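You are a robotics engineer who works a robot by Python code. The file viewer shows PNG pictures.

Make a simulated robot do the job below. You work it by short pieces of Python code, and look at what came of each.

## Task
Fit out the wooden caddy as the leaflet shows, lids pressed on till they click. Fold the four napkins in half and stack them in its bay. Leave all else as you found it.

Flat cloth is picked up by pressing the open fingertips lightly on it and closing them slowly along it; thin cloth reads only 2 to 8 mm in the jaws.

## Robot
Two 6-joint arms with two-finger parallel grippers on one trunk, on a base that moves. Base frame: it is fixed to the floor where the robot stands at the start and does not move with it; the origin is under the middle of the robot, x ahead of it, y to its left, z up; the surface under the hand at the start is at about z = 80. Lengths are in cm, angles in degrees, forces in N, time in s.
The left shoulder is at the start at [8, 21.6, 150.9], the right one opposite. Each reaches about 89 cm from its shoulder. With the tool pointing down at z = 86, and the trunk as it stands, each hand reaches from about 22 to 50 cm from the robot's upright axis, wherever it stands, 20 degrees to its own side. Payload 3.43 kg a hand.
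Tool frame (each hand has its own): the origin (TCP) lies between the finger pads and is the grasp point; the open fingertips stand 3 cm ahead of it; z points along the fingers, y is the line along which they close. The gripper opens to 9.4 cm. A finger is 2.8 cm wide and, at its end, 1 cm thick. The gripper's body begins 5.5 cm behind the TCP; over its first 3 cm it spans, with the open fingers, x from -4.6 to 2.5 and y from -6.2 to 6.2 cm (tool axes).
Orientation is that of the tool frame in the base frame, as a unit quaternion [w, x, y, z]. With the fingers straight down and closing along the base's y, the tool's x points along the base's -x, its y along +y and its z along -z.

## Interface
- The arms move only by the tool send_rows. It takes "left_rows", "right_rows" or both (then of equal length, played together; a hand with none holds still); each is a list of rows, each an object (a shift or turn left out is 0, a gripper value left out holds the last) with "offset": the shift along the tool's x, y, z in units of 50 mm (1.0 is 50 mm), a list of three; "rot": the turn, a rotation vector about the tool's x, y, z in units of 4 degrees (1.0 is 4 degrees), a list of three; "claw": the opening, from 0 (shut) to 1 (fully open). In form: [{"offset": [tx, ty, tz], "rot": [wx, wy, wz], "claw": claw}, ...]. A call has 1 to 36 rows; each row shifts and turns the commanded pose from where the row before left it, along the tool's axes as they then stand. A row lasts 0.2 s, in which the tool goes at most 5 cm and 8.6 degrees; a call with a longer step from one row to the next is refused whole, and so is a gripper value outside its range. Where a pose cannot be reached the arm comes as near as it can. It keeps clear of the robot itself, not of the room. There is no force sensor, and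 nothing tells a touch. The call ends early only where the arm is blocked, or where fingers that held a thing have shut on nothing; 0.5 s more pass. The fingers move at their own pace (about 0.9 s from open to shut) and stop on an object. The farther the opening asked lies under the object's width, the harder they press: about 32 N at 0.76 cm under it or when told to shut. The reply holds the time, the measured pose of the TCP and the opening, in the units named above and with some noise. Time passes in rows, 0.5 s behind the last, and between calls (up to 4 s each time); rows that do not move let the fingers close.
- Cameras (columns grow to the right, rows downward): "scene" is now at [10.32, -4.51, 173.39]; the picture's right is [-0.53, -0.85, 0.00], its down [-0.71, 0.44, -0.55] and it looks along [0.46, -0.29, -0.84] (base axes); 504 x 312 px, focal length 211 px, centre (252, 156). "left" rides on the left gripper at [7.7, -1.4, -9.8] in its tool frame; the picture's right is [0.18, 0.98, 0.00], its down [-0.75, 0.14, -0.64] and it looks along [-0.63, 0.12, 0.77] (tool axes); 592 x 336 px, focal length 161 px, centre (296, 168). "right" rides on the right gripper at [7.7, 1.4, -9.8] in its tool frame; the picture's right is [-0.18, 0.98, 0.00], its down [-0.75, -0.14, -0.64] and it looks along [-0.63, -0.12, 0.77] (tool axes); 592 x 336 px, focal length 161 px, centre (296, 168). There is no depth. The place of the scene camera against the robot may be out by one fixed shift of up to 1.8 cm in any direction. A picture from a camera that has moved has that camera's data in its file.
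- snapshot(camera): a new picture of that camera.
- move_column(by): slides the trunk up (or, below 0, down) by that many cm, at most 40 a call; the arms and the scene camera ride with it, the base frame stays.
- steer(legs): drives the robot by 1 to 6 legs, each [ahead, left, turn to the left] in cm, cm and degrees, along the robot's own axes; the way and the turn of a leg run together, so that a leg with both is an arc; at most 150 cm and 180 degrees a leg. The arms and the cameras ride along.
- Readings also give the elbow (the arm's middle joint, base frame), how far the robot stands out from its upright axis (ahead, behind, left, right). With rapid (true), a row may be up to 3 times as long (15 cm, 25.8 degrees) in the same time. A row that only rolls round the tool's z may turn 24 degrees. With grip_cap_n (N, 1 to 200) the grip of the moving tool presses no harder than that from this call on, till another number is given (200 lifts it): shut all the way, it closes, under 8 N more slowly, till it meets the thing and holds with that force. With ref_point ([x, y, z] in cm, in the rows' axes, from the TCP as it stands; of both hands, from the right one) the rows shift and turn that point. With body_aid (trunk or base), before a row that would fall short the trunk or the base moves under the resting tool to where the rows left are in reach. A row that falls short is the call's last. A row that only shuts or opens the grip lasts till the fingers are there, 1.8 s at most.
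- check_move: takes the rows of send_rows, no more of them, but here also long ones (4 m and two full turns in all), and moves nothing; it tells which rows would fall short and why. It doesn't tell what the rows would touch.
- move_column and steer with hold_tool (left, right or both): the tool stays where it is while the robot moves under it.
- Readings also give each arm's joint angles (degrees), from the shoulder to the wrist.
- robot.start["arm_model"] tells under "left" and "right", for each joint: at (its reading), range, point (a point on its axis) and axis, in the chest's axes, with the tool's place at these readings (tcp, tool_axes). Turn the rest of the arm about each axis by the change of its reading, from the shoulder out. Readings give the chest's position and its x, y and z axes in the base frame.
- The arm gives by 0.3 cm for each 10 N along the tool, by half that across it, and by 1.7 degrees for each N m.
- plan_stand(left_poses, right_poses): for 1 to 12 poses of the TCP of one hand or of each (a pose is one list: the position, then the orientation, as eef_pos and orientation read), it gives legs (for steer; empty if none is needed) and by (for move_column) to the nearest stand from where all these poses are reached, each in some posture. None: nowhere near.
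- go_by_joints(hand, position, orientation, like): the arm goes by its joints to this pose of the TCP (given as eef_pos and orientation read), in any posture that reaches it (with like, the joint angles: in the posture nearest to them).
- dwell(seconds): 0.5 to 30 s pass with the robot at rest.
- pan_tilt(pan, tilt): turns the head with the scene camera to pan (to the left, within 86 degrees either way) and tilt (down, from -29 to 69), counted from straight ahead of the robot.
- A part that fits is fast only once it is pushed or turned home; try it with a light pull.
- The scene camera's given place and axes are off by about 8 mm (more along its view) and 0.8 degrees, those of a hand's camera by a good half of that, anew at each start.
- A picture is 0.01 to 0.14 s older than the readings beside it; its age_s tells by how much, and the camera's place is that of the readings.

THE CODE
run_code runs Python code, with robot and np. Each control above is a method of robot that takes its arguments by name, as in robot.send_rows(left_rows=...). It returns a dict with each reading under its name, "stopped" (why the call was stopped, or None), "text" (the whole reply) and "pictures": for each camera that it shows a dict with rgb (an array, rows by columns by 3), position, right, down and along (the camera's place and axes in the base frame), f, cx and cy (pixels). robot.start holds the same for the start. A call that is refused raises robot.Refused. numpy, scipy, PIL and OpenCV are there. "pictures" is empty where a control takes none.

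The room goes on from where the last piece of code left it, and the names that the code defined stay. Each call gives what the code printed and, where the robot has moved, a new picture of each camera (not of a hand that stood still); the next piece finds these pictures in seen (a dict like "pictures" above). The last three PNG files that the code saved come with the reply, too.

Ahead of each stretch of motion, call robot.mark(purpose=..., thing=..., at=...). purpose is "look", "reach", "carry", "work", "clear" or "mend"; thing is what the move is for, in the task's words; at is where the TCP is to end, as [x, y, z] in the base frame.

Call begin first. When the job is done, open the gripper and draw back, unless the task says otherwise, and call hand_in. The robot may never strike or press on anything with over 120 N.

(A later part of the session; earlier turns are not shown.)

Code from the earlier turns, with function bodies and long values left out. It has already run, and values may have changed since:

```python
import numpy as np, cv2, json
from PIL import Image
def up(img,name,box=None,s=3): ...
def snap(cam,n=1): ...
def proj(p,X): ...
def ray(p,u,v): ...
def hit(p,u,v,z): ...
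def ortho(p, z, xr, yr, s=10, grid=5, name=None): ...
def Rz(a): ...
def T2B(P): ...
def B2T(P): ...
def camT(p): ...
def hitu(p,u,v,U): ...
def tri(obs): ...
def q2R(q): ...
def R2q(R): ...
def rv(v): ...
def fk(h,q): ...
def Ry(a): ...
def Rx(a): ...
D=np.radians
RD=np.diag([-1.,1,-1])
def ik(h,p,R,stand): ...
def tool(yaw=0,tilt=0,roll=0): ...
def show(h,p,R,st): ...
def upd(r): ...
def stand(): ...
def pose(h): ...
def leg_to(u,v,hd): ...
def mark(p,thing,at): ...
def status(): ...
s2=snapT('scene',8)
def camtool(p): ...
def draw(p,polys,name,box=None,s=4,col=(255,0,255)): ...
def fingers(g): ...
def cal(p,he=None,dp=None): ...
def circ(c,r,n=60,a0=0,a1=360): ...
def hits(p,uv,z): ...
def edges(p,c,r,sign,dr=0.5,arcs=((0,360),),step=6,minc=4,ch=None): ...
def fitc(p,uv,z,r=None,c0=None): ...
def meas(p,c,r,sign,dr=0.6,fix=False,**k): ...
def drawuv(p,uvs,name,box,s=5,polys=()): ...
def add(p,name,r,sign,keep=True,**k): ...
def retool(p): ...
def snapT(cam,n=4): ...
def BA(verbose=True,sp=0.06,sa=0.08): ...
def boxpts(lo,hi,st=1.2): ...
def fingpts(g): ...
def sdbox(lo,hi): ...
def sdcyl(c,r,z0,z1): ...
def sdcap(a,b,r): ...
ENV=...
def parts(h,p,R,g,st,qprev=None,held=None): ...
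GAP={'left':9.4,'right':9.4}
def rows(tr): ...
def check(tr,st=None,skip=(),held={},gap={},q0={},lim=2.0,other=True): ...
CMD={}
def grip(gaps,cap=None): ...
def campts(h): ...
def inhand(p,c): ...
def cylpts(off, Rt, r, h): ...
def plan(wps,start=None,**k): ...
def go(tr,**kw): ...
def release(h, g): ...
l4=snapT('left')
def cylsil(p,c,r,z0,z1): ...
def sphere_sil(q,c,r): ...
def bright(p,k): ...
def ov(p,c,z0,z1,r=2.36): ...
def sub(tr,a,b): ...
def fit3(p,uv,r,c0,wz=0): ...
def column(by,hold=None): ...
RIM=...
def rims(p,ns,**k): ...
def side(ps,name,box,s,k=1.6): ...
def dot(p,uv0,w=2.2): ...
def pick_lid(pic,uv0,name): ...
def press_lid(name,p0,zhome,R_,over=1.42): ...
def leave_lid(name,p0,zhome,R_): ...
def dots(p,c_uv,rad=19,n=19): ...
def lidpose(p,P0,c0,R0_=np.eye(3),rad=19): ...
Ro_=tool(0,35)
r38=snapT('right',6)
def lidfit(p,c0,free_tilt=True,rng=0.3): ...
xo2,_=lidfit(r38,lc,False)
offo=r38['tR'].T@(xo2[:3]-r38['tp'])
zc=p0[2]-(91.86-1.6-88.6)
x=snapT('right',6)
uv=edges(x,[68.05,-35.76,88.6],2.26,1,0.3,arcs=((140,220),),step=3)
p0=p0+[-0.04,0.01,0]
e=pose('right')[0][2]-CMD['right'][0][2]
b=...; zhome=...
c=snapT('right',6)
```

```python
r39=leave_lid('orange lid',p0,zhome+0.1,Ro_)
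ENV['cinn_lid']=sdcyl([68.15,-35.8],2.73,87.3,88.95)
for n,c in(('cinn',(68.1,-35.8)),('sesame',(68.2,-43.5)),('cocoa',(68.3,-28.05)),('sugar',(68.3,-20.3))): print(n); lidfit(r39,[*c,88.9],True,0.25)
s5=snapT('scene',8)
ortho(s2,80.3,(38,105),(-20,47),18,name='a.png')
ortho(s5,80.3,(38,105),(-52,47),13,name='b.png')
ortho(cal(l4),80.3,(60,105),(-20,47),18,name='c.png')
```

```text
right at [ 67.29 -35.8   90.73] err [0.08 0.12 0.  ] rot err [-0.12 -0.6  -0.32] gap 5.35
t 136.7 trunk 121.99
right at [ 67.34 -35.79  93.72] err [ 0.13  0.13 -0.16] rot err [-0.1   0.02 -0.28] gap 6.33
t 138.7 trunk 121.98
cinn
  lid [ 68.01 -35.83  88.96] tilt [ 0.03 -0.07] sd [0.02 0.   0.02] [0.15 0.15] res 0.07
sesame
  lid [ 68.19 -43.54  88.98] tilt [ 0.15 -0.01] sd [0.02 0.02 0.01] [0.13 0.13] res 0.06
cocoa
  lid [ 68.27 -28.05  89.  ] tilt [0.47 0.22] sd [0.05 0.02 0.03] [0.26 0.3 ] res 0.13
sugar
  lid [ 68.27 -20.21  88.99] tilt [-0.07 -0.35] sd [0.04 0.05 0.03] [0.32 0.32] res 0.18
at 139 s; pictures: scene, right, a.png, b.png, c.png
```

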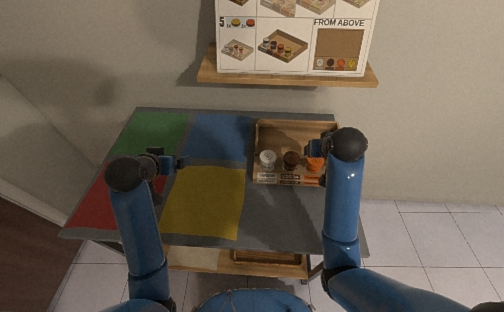

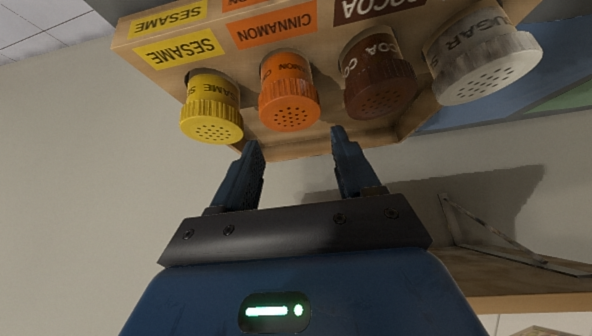

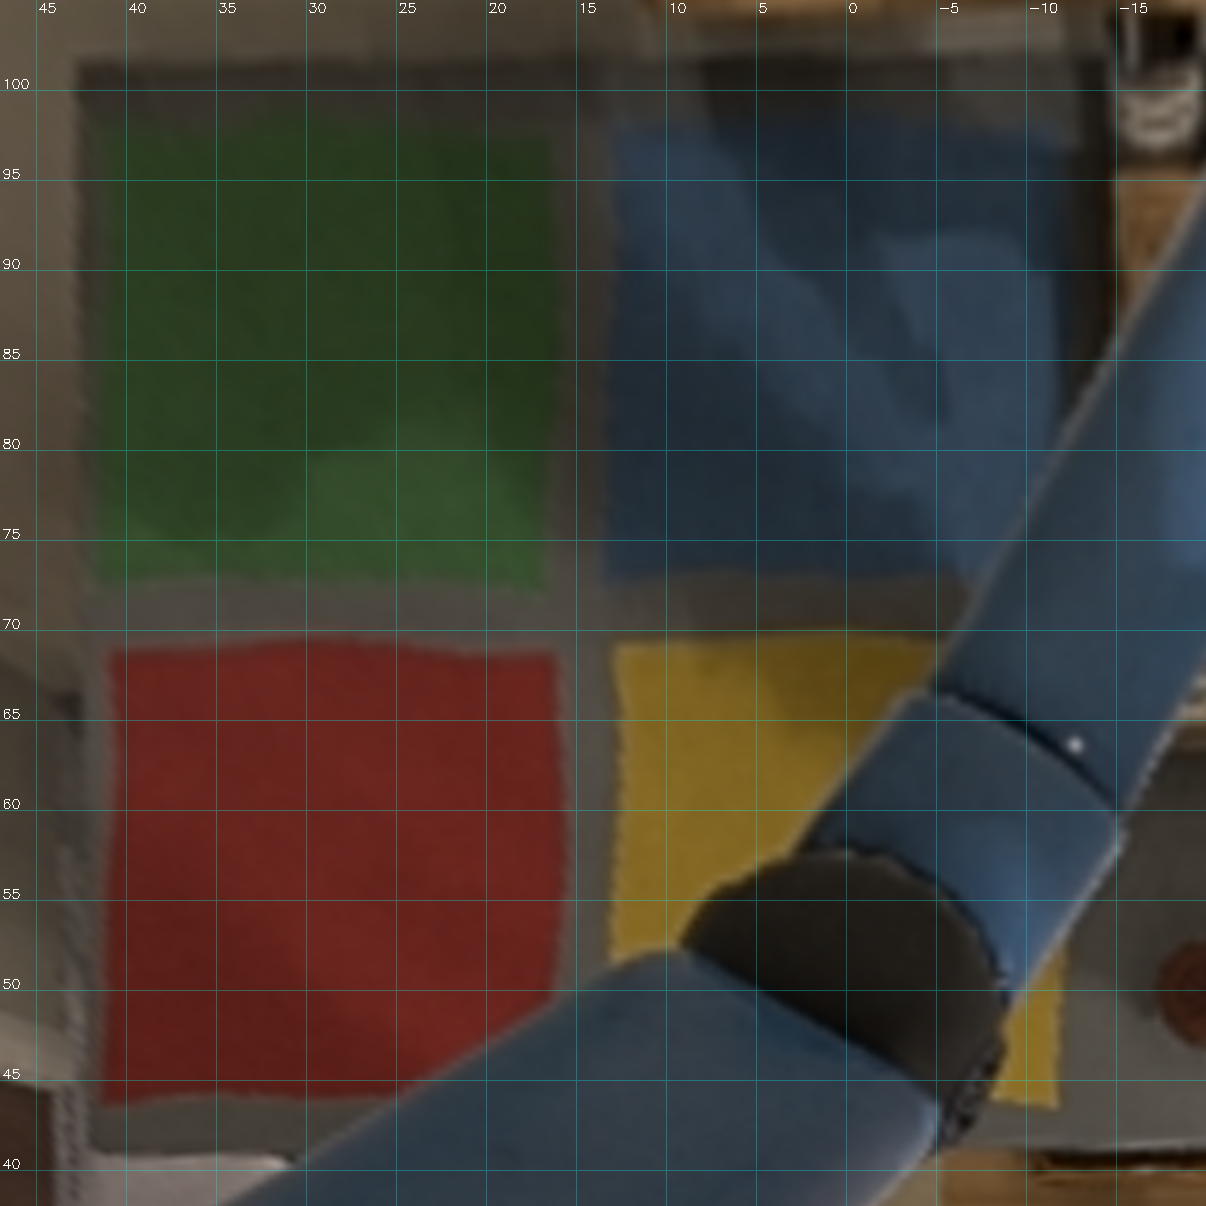

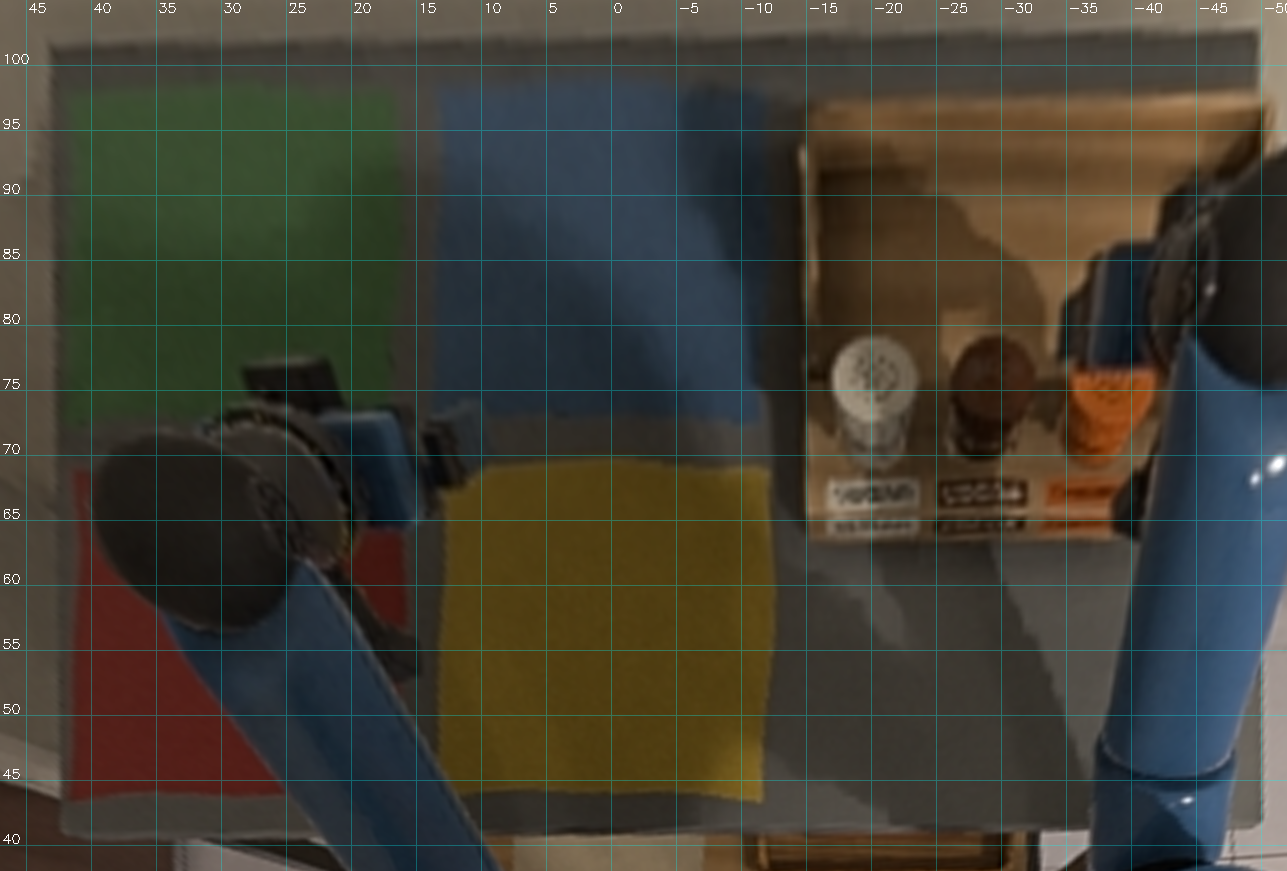

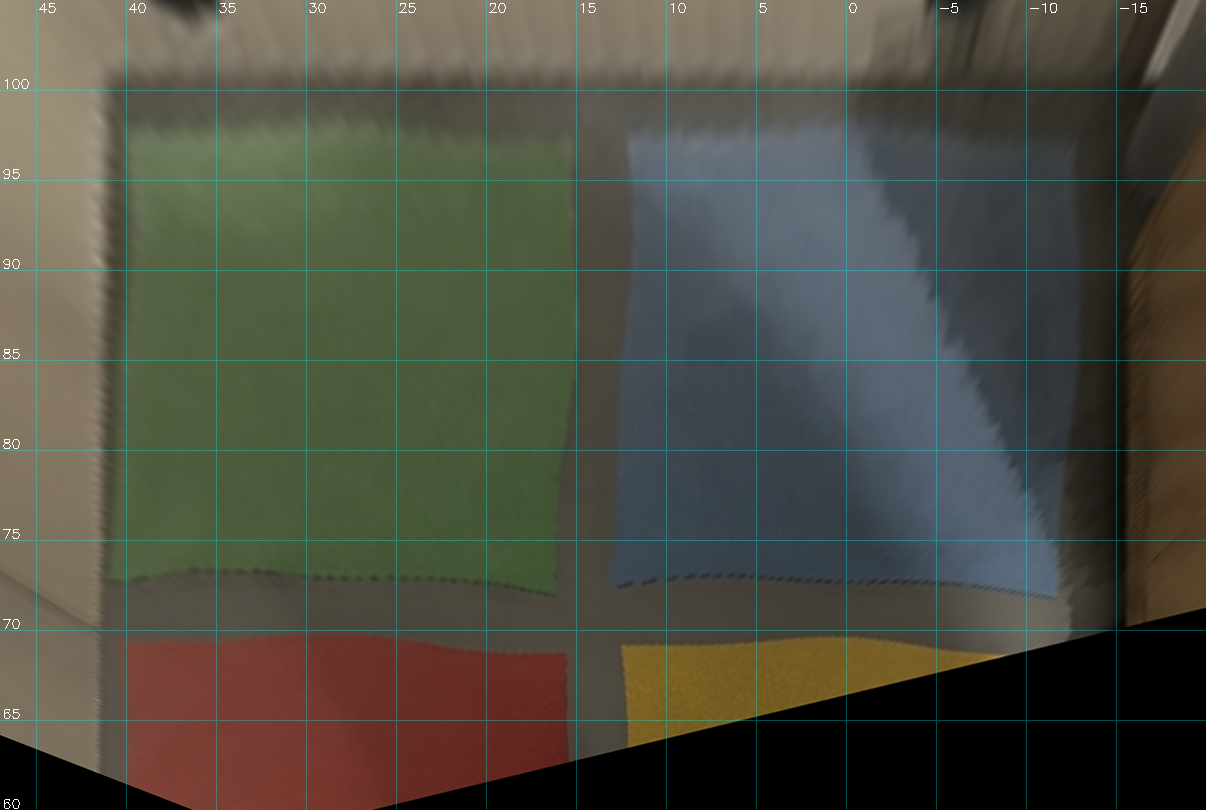

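```python
ENV['wallB']=sdbox((89.6,-48.5,80),(90.6,-15.5,85.25))
ENV['cocoa_lid']=sdcyl([68.35,-28.05],2.73,87.3,89.0); ENV['sugar_lid']=sdcyl([68.35,-20.25],2.73,87.3,89.0)
ENV['cinn_lid']=sdcyl([68.1,-35.8],2.73,87.3,89.0); ENV['sesame_lid']=sdcyl([68.25,-43.55],2.73,87.3,89.0)
SG={'left':1,'right':-1}
def NR(h,tilt=0,side=0): return Ry(-D(tilt))@Rx(-SG[h]*D(side))@RD@Rz(D(90*SG[h]))
def both(u,vc,z,tilt=0,g=None,side=0,half=8.5,du=0,**k):
    """(u,z): place of the fingertips' middle"""
    d=dict(k)
    for h in SG:
        R=NR(h,tilt,side); p=np.array([u+SG[h]*du,vc+SG[h]*half,z])-3*R[:,2]
        d[h]=(p,R) if g is None else (p,R,g)
    return d
def st_of(d): return {h:d[h] for h in SG}
stN=(*stand()[:3],133)
start={h:(CMD[h][0]+[0,0,11],CMD[h][1]) for h in CMD}
w1=both(56.65,0.2,90,22,5.5); w1['right']=(w1['right'][0]+[2,-5,3],w1['right'][1],5.5)
tr=plan([w1,both(56.65,0.2,83,0,5.5,v=2.5)],start=start); check(tr,st=stN,lim=3)
qe={'left':[0,10,0,105,0,-110,-90],'right':[-30,20,0,90,0,-110,120]}
for h in SG: print(ik(h,*tr[h][-1][:2],stN)[0][0]); qe[h]=ik(h,*tr[h][-1][:2],stN)[0][0]
wl=[both(57,0.2,86,8,0,v=2),both(60,0.2,94,35,v=2.5),both(72,-2,99,55),both(77.5,-12,98.5,57),both(78,-32,98.5,57),both(86.5,-32,92.5,57,v=2),both(84,-32,88,45,v=1.5),both(80.5,-32,84.5,28,v=1.5),both(77.5,-32,82.3,12,v=1.5)]
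tr2=plan(wl,start=st_of(both(56.65,0.2,80.3,0))); check(tr2,st=stN,lim=3,q0=qe,gap={'left':0.5,'right':0.5},skip=('table',))
```

```text
left rows 20 min margin 2 at 20 [   4.    6.    0.  107.   -0. -113.  -98.] max d 46.3 max jump 7 end q [   4.    6.    0.  107.   -0. -113.  -98.]
right rows 20 min margin 4 at 16 [ -39.   13.    0.  109.  -11. -111.  -52.] max d 53.5 max jump 6 end q [ -38.   19.    0.   90.   -0. -109.  -48.]
  arms apart 7.8 (20, 'body', 'body')
  close: ['l finger-table 2.8@20', 'r finger-table 2.8@20']
[   3.59    5.82    0.    107.5    -0.   -113.31  -97.65]
[ -37.87   18.86    0.     89.68   -0.   -108.54  -48.07]
left rows 34 min margin 4 at 3 [   4.    3.    0.  114.    1. -111.  -98.] max d 66.2 max jump 7 end q [-31.  46.   0.  42.  -6. -77. -62.]
right rows 34 min margin 7 at 4 [ -41.   16.    0.  100.   -8. -108.  -48.] max d 57.7 max jump 6 end q [  5.  25.   0.  78.   0. -91. -91.]
  arms apart 7.8 (14, 'body', 'body')
  close: ['l body-cocoa_lid 0.2@31', 'l body-sugar_lid 0.2@31', 'r body-sesame_lid 0.2@31', 'r body-cinn_lid 0.2@31', 'l body-cocoa 0.6@31', 'l body-sugar 0.6@32', 'r body-sesame 0.6@32', 'r body-cinn 0.6@32', 'l finger-bayfloor 0.8@34', 'r finger-bayfloor 0.8@34', 'l finger-sugar_lid 2.7@34', 'r finger-sesame_lid 2.8@34', 'l finger-block 2.9@34', 'r finger-block 2.9@34']
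at 139 s; pictures: none, as the robot has not moved
```

```python
mark('reach','yellow napkin',(56.65,-8.3,83.3))
column(12)
w1=both(56.65,0.2,90,22,5.5); w1['right']=(w1['right'][0]+[2,-5,3],w1['right'][1],5.5)
tr=plan([w1,both(56.65,0.2,82.3,0,5.5,v=2.5)]); check(tr,lim=3)
go(tr)
l9=snapT('left'); r40=snapT('right'); s6=snapT('scene')
ortho(cal(l9),80.3,(38,75),(-18,18),25,grid=2,name='a.png'); ortho(cal(r40),80.3,(38,75),(-18,18),25,grid=2,name='b.png')
```

```text
t 140.7 stopped None stand [ 12.59 -18.43   4.06 134.02] out [56.0, 40.0, 37.0, 37.0]
  left [ 61.98  10.05 105.05] z [ 0.71  0.   -0.71] y [-0.  1.  0.] gap 9.41 [8.6, 3.0, 0.0, 136.1, 8.9, -94.8, -8.3]
  right [ 67.25 -35.78 105.67] z [ 0.57 -0.   -0.82] y [ 0.  1. -0.] gap 6.33 [-2.2, 12.5, 0.0, 130.3, -4.0, -107.9, 4.1]
{'left': array([-0.02,  0.05, -0.16]), 'right': array([ 0.04,  0.14, -0.25])}
left rows 20 min margin 5 at 20 [   4.    5.    0.  105.   -0. -110.  -98.] max d 47.3 max jump 7 end q [   4.    5.    0.  105.   -0. -110.  -98.]
right rows 20 min margin 6 at 15 [ -39.   11.    0.  112.  -14. -109.  -53.] max d 54.4 max jump 6 end q [ -38.   18.    0.   87.   -0. -106.  -48.]
  arms apart 7.8 (20, 'body', 'body')
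  close: ['l finger-table 2.1@20', 'r finger-table 2.1@20']
left at [56.62  8.69 85.21] err [-0.03 -0.01 -0.09] rot err [ 0.07  0.09 -0.09] gap 5.6
right at [56.85 -8.22 85.02] err [ 0.2   0.08 -0.28] rot err [-0.14 -0.18 -0.09] gap 5.46
t 145.4 trunk 134.02
at 145 s; pictures: scene, right, left, a.png, b.png
```

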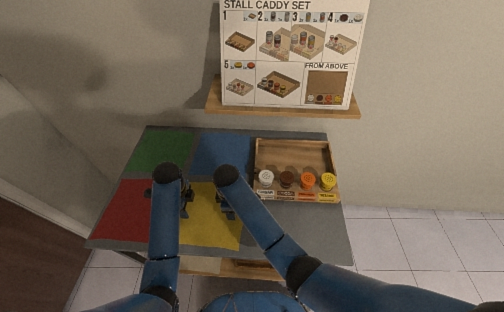

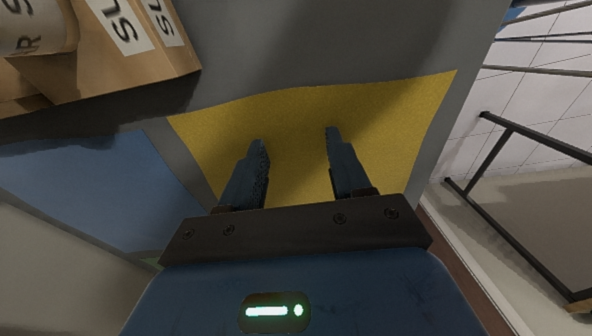

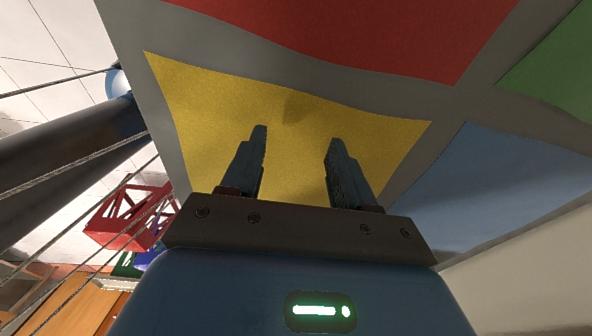

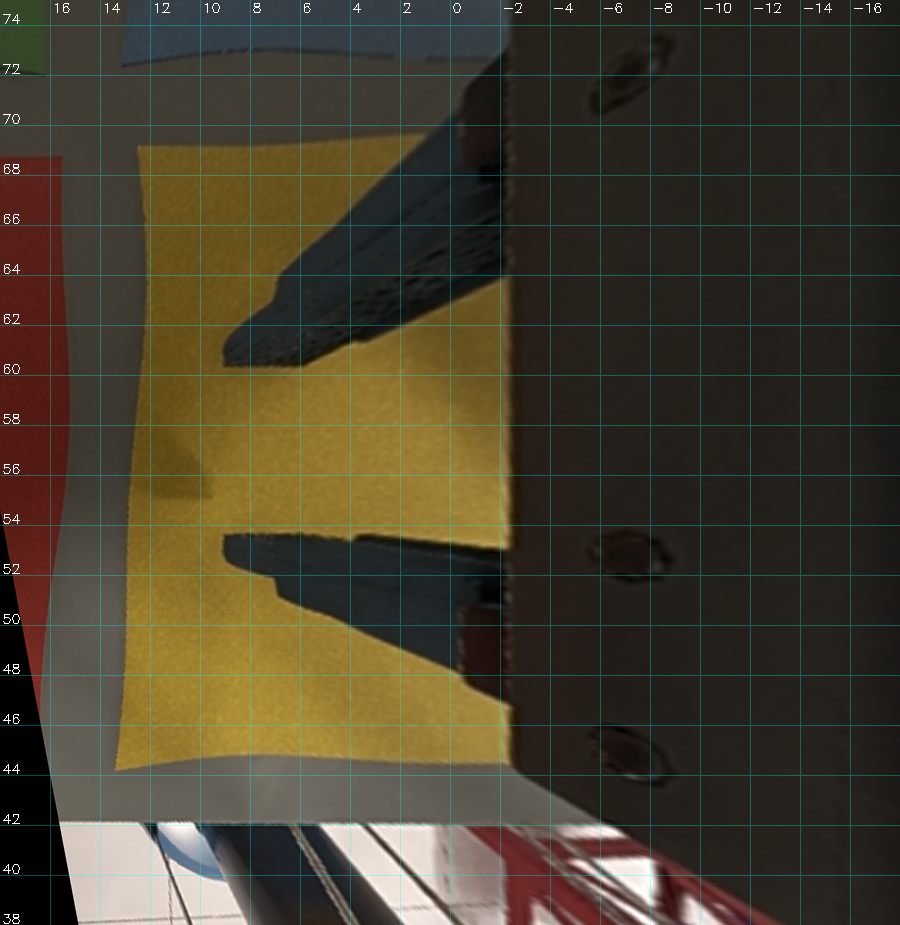

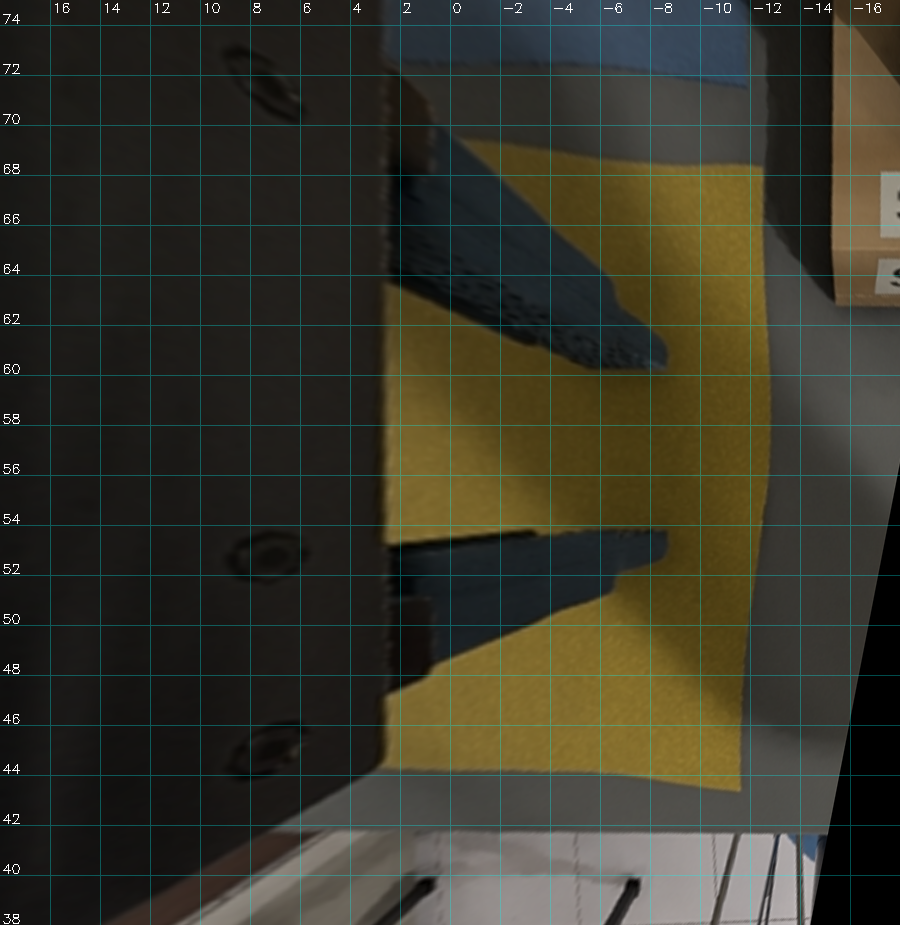

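```python
ERR={h:pose(h)[0]-CMD[h][0] for h in SG}
w={'left':(np.array([56.85,8.6,83.12])-ERR['left'],NR('left')),'right':(np.array([56.1,-8.5,83.12])-ERR['right'],NR('right')),'v':0.9}
go(plan([w]))
for h in SG: print(h,'give',pose(h)[0]-CMD[h][0]-ERR[h])
l10=snapT('left'); r41=snapT('right')
side([l10,r41],'a.png',(200,70,400,210),3.4,1.4)
```

```text
left at [56.84  8.66 83.14] err [-0.04  0.05 -0.07] rot err [ 0.16  0.02 -0.09] gap 5.28
right at [56.1  -8.51 83.16] err [ 0.2   0.07 -0.24] rot err [-0.14 -0.18  0.01] gap 5.46
t 146.8 trunk 134.02
left give [-0.01  0.06  0.02]
right give [-0.   -0.01  0.04]
at 147 s; pictures: scene, right, left, a.png
```

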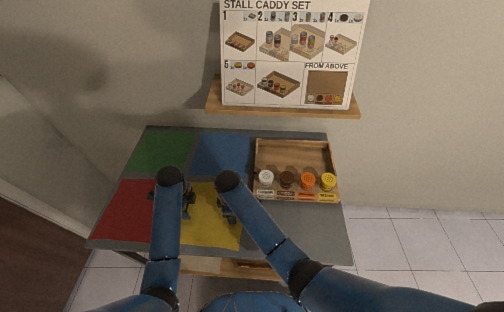

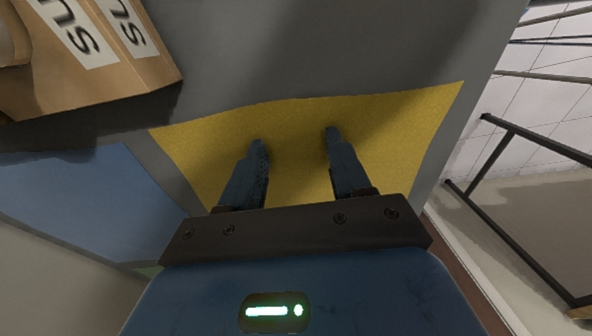

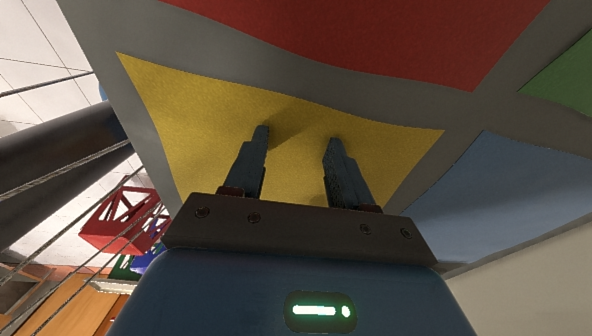

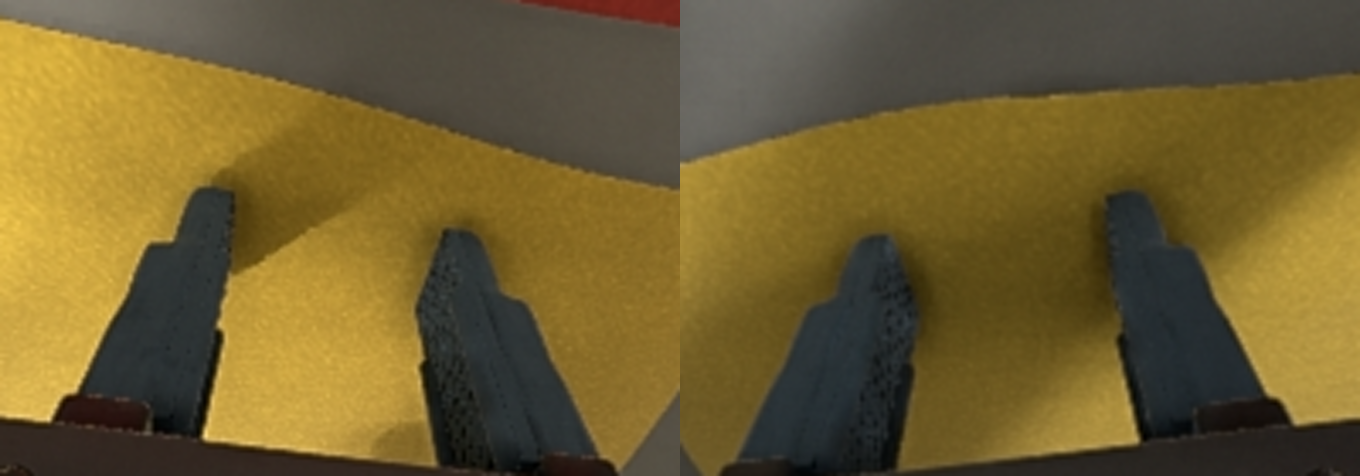

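```python
mark('work','yellow napkin',(56.1,-8.5,83.1))
go(plan([{h:(CMD[h][0]-[0,0,0.22],CMD[h][1]) for h in SG}],T=1))
for h in SG: print(h,'give',pose(h)[0]-CMD[h][0]-ERR[h])
```

```text
left at [56.81  8.65 83.13] err [-0.06  0.04  0.14] rot err [ 0.18 -0.14 -0.09] gap 5.49
right at [56.08 -8.51 83.15] err [ 0.17  0.08 -0.03] rot err [-0.14 -0.18  0.01] gap 5.46
t 147.4 trunk 134.04
left give [-0.04  0.05  0.23]
right give [-0.02 -0.01  0.25]
at 147 s; pictures: scene
```

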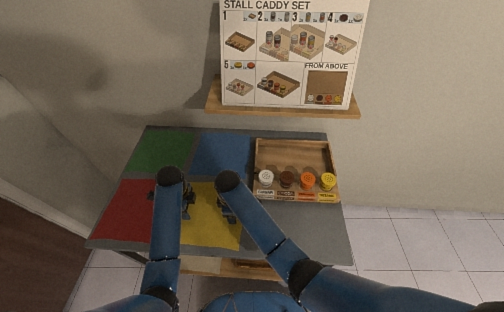

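```python
def close_slow(hs,g0=5.5,step=0.5,cap=25):
    gs=list(np.arange(g0-step,0.01,-step))+[0.0,0.0,0.0]
    r=upd(robot.send_rows(**{h+'_rows':[{'claw':float(max(g,0)/9.4)} for g in gs] for h in hs},grip_cap_n=cap))
    for h in hs: GAP[h]=0; print(h,'gap',r[h+'_finger_gap'],pose(h)[0],r['stopped'])
close_slow(SG)
l11=snapT('left'); r42=snapT('right'); s7=snapT('scene')
side([l11,r42],'a.png',(200,70,400,210),3.4,1.4)
up(s7['rgb'],'b.png',(120,150,280,270),7)
```

```text
left gap 0.17 [56.79  8.58 83.13] None
right gap 0.21 [56.13 -8.43 83.15] None
at 153 s; pictures: scene, right, left, a.png, b.png
```

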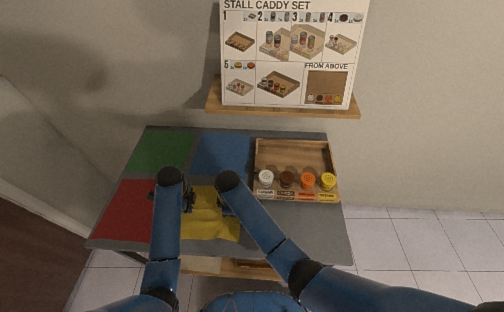

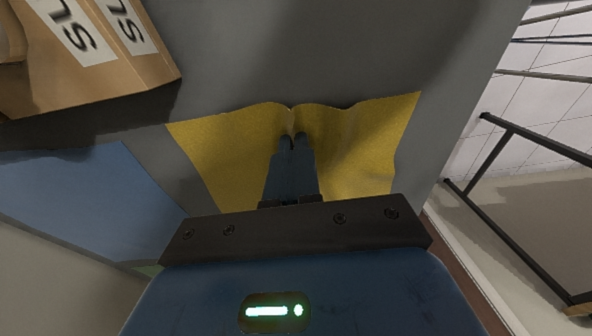

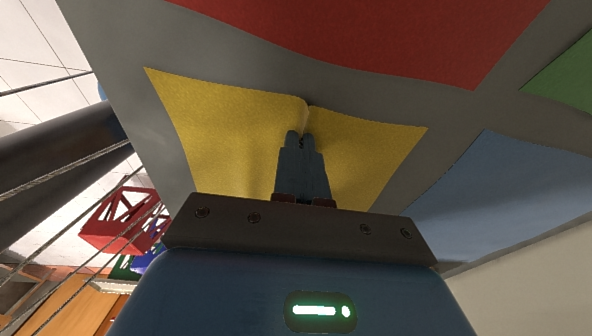

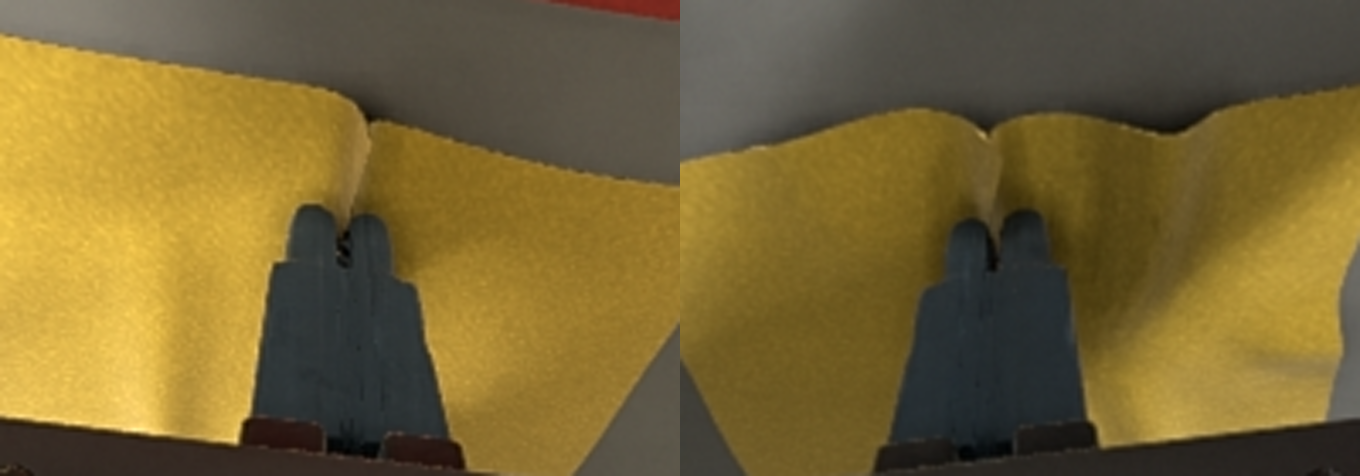

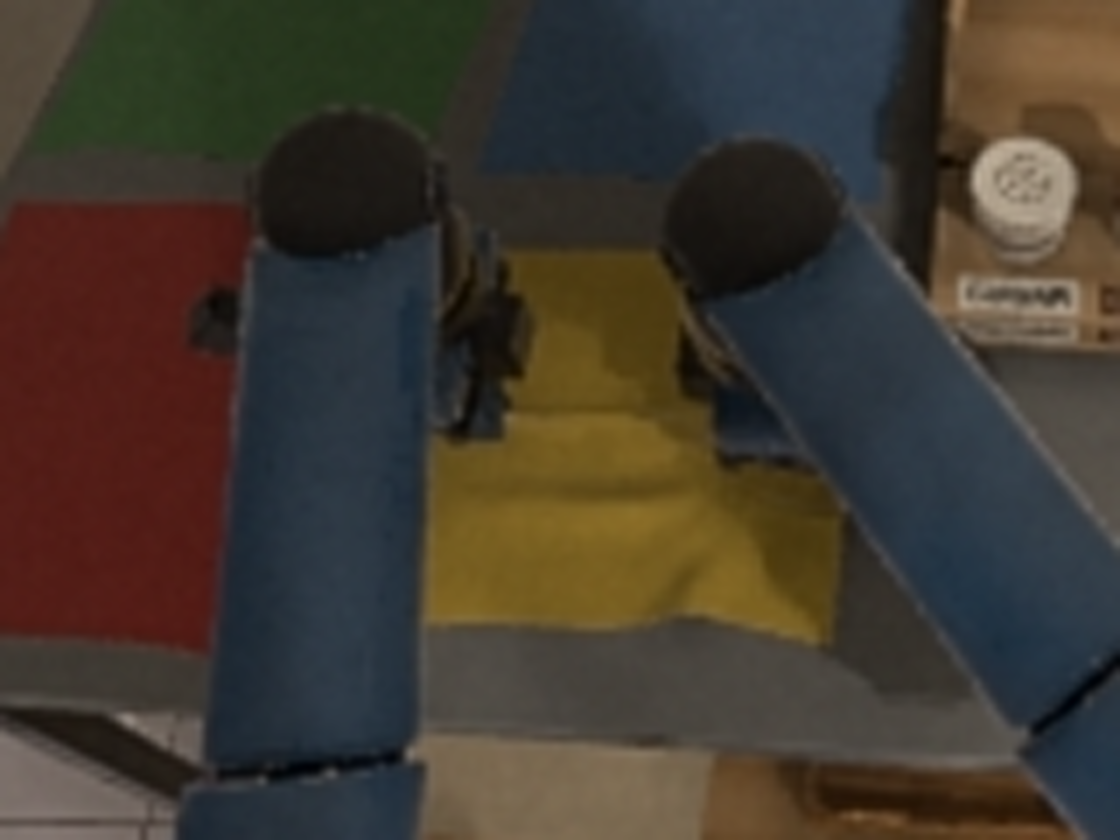

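```python
ia=ortho(cal(l11),80.15,(40,73),(-4,17),26,grid=2); ib=ortho(cal(r42),80.15,(40,73),(-17,4),26,grid=2)
Image.fromarray(np.hstack([ia,ib])).save('a.png')
def bothE(*a,**k):
    d=both(*a,**k)
    for h in SG: d[h]=(d[h][0]-ERR[h],*d[h][1:])
    return d
wl=[bothE(56.5,0.05,85,5,half=8.55,du=0.35,v=1.5),bothE(57,0.05,91,25,half=8.55,du=0.25,v=1.8),bothE(59,0.05,96,45,half=8.55,v=2)]
tr=plan(wl); check(tr,gap={'left':0.3,'right':0.3},skip=('table',))
mark('work','yellow napkin',wl[-1]['right'][0])
go(tr)
l12=snapT('left'); r43=snapT('right'); s8=snapT('scene')
up(s8['rgb'],'b.png',(120,130,280,260),7)
```

```text
left rows 12 min margin 5 at 4 [   4.    4.    0.  111.    1. -110.  -98.] max d 49.0 max jump 6 end q [   8.  -13.    0.  137.    9.  -80. -100.]
right rows 12 min margin 7 at 5 [ -41.   15.    0.   98.   -6. -108.  -47.] max d 55.0 max jump 5 end q [-53.   7.   0. 116. -36. -94. -46.]
  arms apart 8.0 (0, 'body', 'body')
  close: []
left at [56.87  8.58 98.15] err [-0.04 -0.02 -0.06] rot err [ 0.1  -0.05 -0.21] gap 0.17
right at [56.76 -8.45 98.17] err [ 0.08  0.13 -0.23] rot err [-0.03 -0.33 -0.02] gap 0.21
t 155.8 trunk 134.02
at 157 s; pictures: scene, right, left, a.png, b.png
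```

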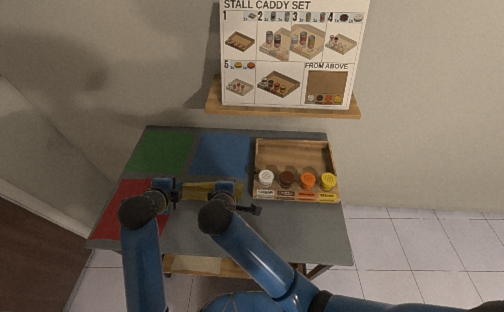

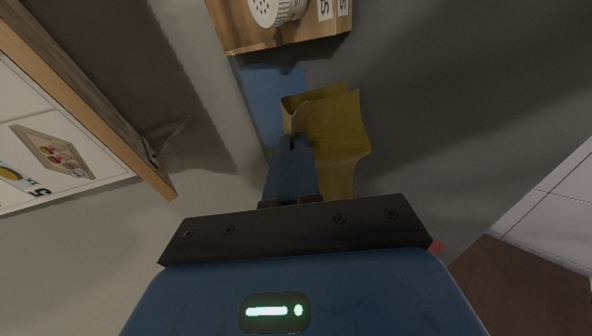

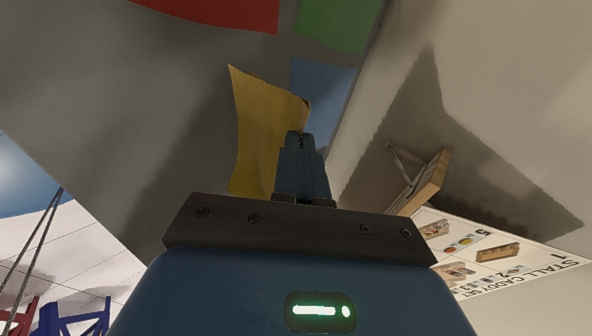

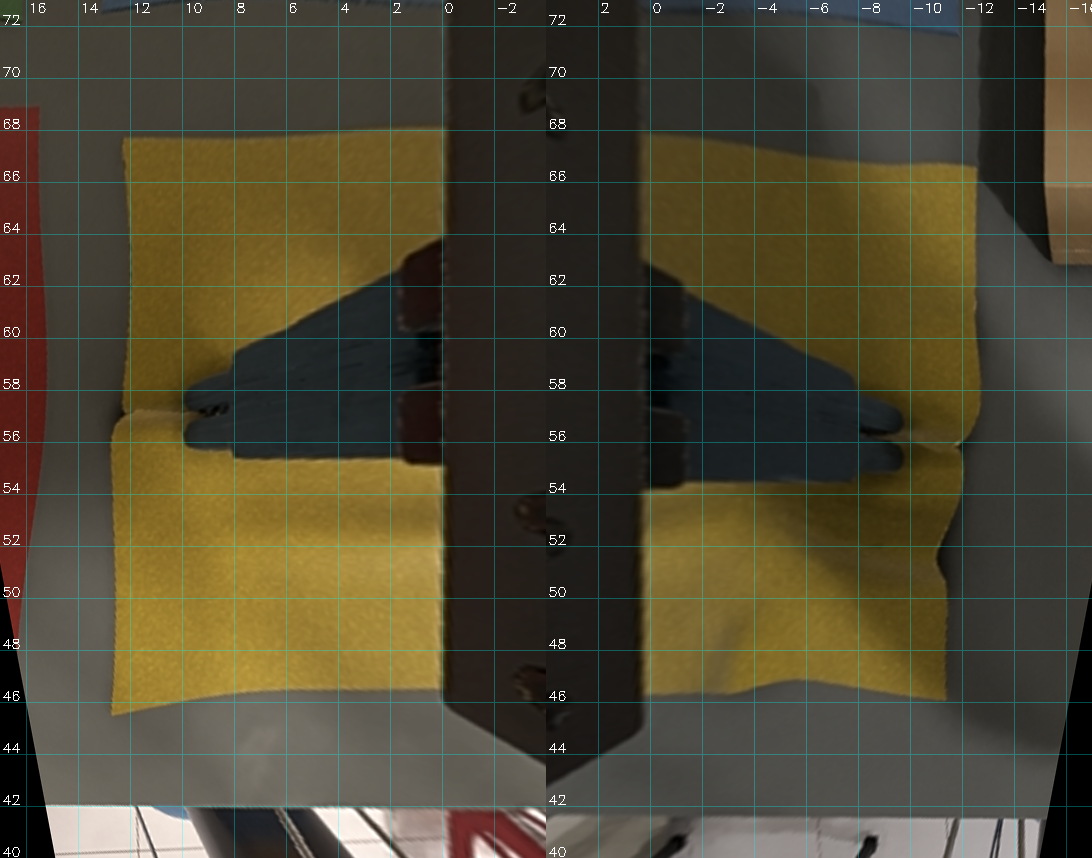

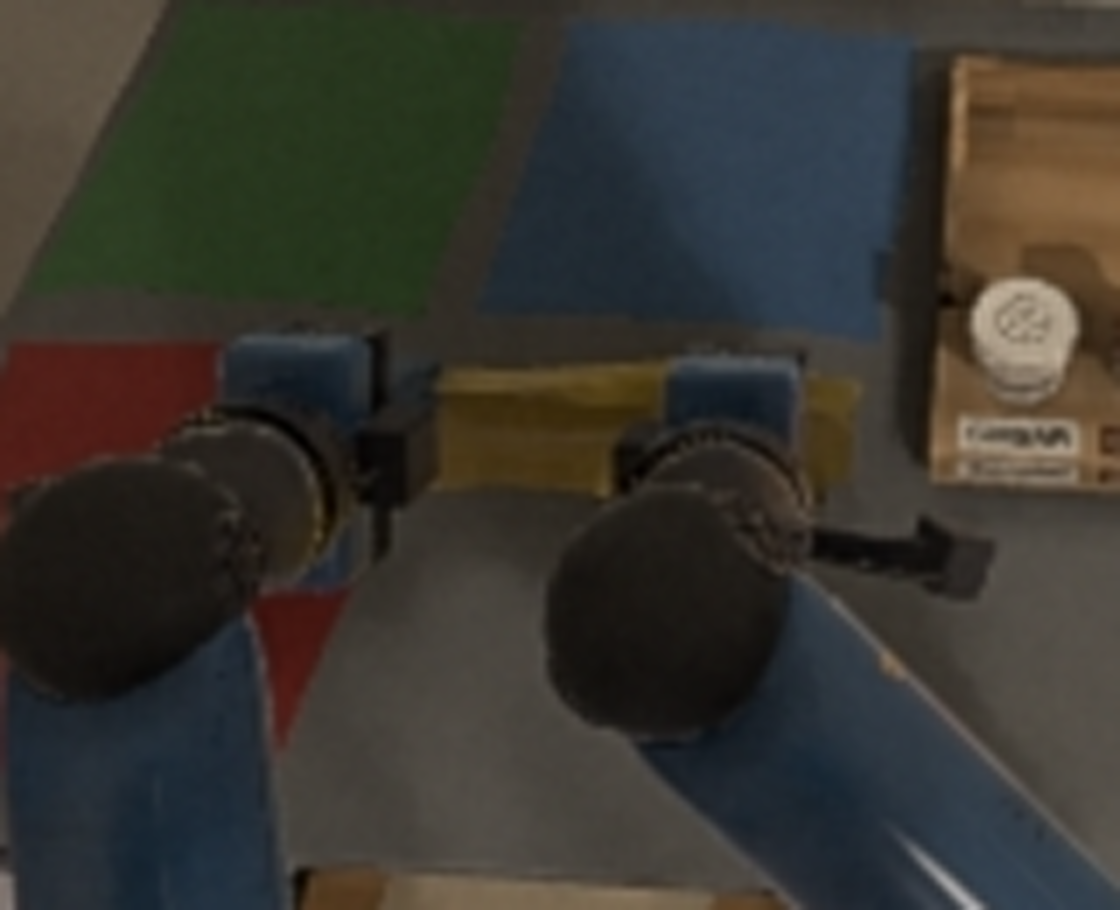

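```python
side([l12,r43],'a.png',(210,50,390,210),3.8,1.7)
def hitv(p,u,v,V):
    q=cal(p); d=ray(q,u,v); o=q['position']; return o+d*(V-o[1])/d[1]
print('left corner',hitv(l12,228,64,12.6),hitv(l12,228,64,13.2),'left top',hitv(l12,309,100,12.5))
print('right corners',hitv(r43,347,81,-12.3),hitv(r43,359,89,-11.6),'top',hitv(r43,281,98,-12.3))
```

```text
left corner [58.38 12.6  85.34] [56.87 13.2  88.32] left top [59.67 12.5  95.78]
right corners [ 57.27 -12.3   89.98] [ 56.22 -11.6   89.74] top [ 60.65 -12.3   95.  ]
at 157 s; pictures: a.png
```

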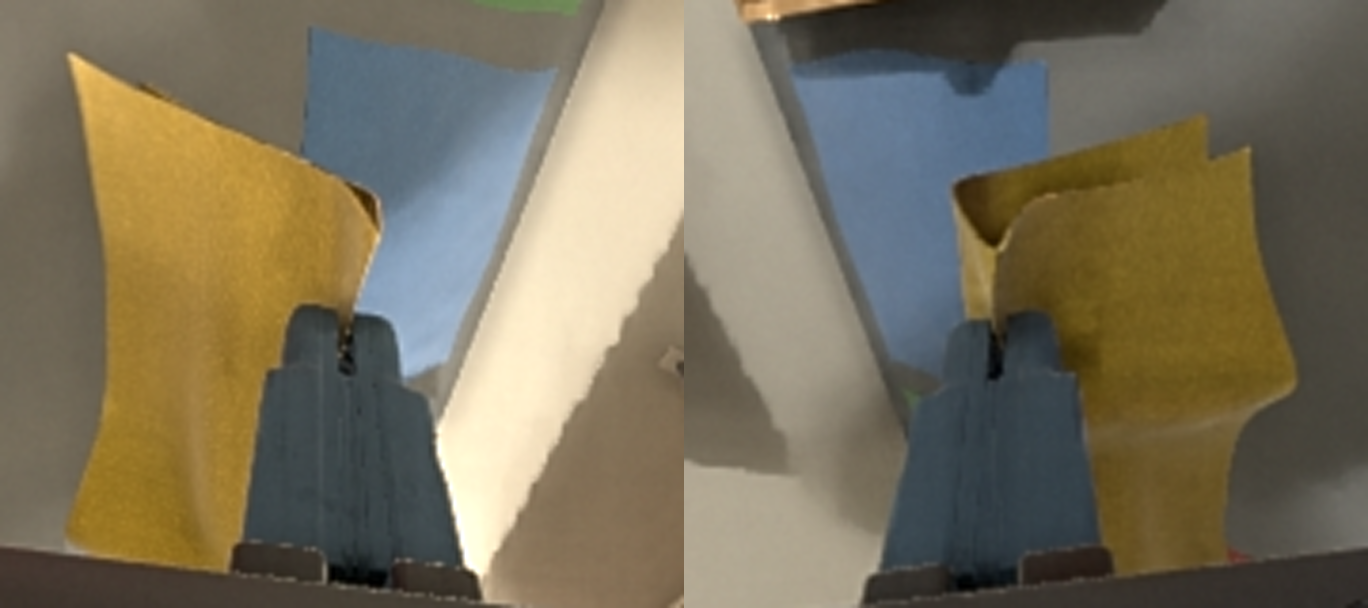

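```python
def drive(legs_to,hold=None):
    s0_=stand(); kw={'hold_tool':hold} if hold else {}
    upd(robot.steer(legs=[leg_to(*legs_to)],**kw)); s1_=stand()
    Rr=Rz(D(s1_[2]-s0_[2])); o0=np.array([s0_[0],s0_[1],s0_[3]]); o1=np.array([s1_[0],s1_[1],s1_[3]])
    for h in CMD:
        if hold not in(h,'both'): CMD[h]=(o1+Rr@(CMD[h][0]-o0),Rr@CMD[h][1])
    status(); print({h:pose(h)[0]-CMD[h][0] for h in CMD})
mark('carry','yellow napkin',(76.2,-40.5,85.2))
drive((12.8,-26,0))
VC=-32.0
w_in=[bothE(64,-21,101,55,half=8.55,v=2.8),bothE(74,-30.5,100.8,57,half=8.55,v=2.8),bothE(82,VC,97.5,57,half=8.55,v=2.2),bothE(87.8,VC,93.2,55,half=8.55,v=1.5)]
trI=plan(w_in); check(trI,gap={'left':0.3,'right':0.3},lim=3)
def w_lay(dz=0): return [bothE(87.4,VC,92.2+dz,53,half=8.55,v=1.0),bothE(85.2,VC,91+dz,47,half=8.55,v=1.2),bothE(81.5,VC,88.3+dz,34,half=8.55,v=1.3,w=4.5),bothE(78,VC,85+dz,15,half=8.55,v=1.3,w=4.5),bothE(76.0,VC,82.1+dz,4,half=8.55,v=1.1,w=4.5)]
qe={h:ik(h,*trI[h][-1][:2],stand())[0][0] for h in SG}
trL=plan(w_lay(),start={h:trI[h][-1] for h in SG}); check(trL,gap={'left':0.3,'right':0.3},lim=3,q0=qe)
```

```text
t 161.5 stopped stopped in leg 1: the robot was blocked (the scanner: something stands in the base's way); the commanded pose is now the measured one stand [ 12.77 -23.55   1.37 134.02] out [49.0, 40.0, 35.0, 37.0]
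  left [58.3   1.37 98.09] z [ 0.71 -0.04 -0.71] y [ 0.71 -0.04  0.71] gap 0.17 [8.0, -12.9, 0.0, 137.0, 8.7, -79.9, -100.3]
  right [ 57.4  -15.65  98.17] z [ 0.71 -0.03 -0.71] y [-0.7   0.03 -0.71] gap 0.21 [-52.8, 7.2, 0.0, 115.6, -36.5, -93.2, -45.2]
{'left': array([-0.03,  0.02, -0.12]), 'right': array([ 0.11,  0.15, -0.23])}
left rows 21 min margin 9 at 3 [ -6. -12.   0. 138.  -2. -77. -88.] max d 59.6 max jump 6 end q [-25.  30.   0.  71. -25. -51. -59.]
right rows 21 min margin 14 at 7 [-28.  -4.   0. 133. -24. -78. -67.] max d 54.5 max jump 5 end q [ -4.  20.   0.  87.  -5. -52. -84.]
  arms apart 8.0 (4, 'body', 'body')
  close: ['r body-shelf 1.6@16', 'l body-shelf 1.6@16']
left rows 15 min margin 28 at 15 [-23.  41.   0.  49.  -1. -87. -68.] max d 64.9 max jump 4 end q [-23.  41.   0.  49.  -1. -87. -68.]
right rows 15 min margin 20 at 15 [ -3.  30.   0.  70.  -0. -95. -85.] max d 60.1 max jump 5 end q [ -3.  30.   0.  70.  -0. -95. -85.]
  arms apart 8.0 (1, 'body', 'body')
  close: ['l finger-bayfloor 0.9@15', 'r finger-bayfloor 1.1@15', 'l body-cocoa_lid 1.2@15', 'l body-sugar_lid 1.2@15', 'r body-sesame_lid 1.4@15', 'r body-cinn_lid 1.4@15', 'l fore-shelf 1.5@15', 'l body-cocoa 1.6@15', 'l body-sugar 1.6@15', 'r fore-shelf 1.7@15', 'r finger-block 1.8@15', 'r body-sesame 1.8@15', 'r body-cinn 1.8@15', 'l finger-table 1.9@15', 'l wrist-shelf 1.9@15', 'l finger-block 1.9@15', 'r wrist-shelf 2.1@15', 'r finger-table 2.1@15', 'r finger-sesame_lid 2.3@15', 'l finger-sugar_lid 2.5@15', 'r body-shelf 2.7@0', 'l body-shelf 2.7@0', 'r finger-sesame 2.8@15', 'l finger-sugar 2.8@15']
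at 161 s; pictures: scene, right, left
```

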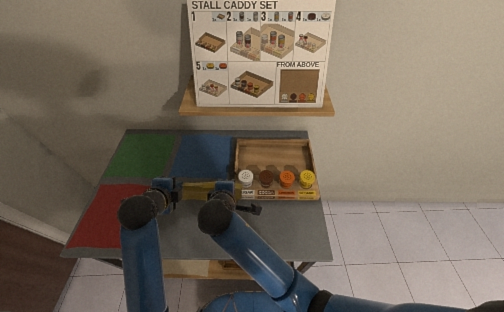

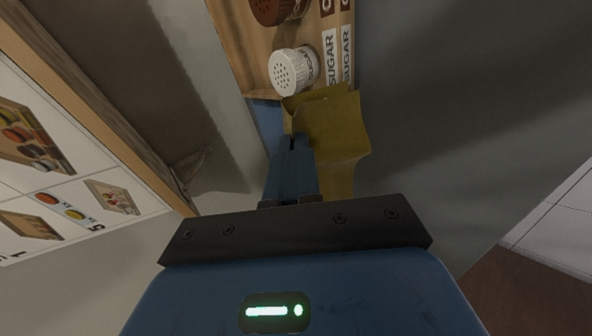

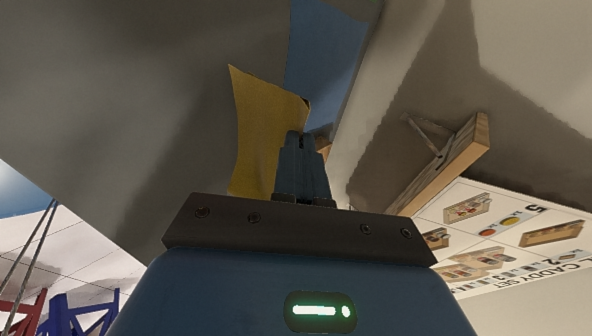

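```python
def resync():
    for h in SG: CMD[h]=pose(h); ERR[h]=np.zeros(3)
resync()
def W_in(dz=0,half=8.55): return [bothE(63,-19,101,55,half=half,v=2.8),bothE(73.5,-30.5,100.6,59,half=half,v=2.8),bothE(82,VC,97.2+dz*0.3,60,half=half,v=2.2),bothE(87.8,VC,93.0+dz,55+2*dz,half=half,v=1.5)]
trI=plan(W_in()); check(trI,gap={'left':0.3,'right':0.3},lim=3)
go(trI)
l13=snapT('left'); r44=snapT('right'); s9=snapT('scene')
side([l13,r44],'a.png',(170,20,430,210),2.65,1.5)
up(s9['rgb'],'b.png',(200,90,350,210),8)
```

```text
left rows 21 min margin 8 at 3 [ -6. -13.   0. 139.  -2. -76. -88.] max d 59.7 max jump 6 end q [-25.  29.   0.  71. -26. -51. -59.]
right rows 21 min margin 15 at 6 [-34.  -4.   0. 132. -29. -80. -63.] max d 54.9 max jump 5 end q [ -4.  20.   0.  86.  -6. -51. -83.]
  arms apart 7.8 (0, 'body', 'body')
  close: ['l body-shelf 2.2@18', 'r body-shelf 2.2@18']
left at [ 85.39 -23.44  94.74] err [0.05 0.01 0.02] rot err [-0.   -0.04 -0.24] gap 0.21
right at [ 85.36 -40.44  94.73] err [0.02 0.11 0.01] rot err [ 0.   -0.11 -0.06] gap 0.21
t 166.1 trunk 134.02
at 167 s; pictures: scene, right, left, a.png, b.png
```

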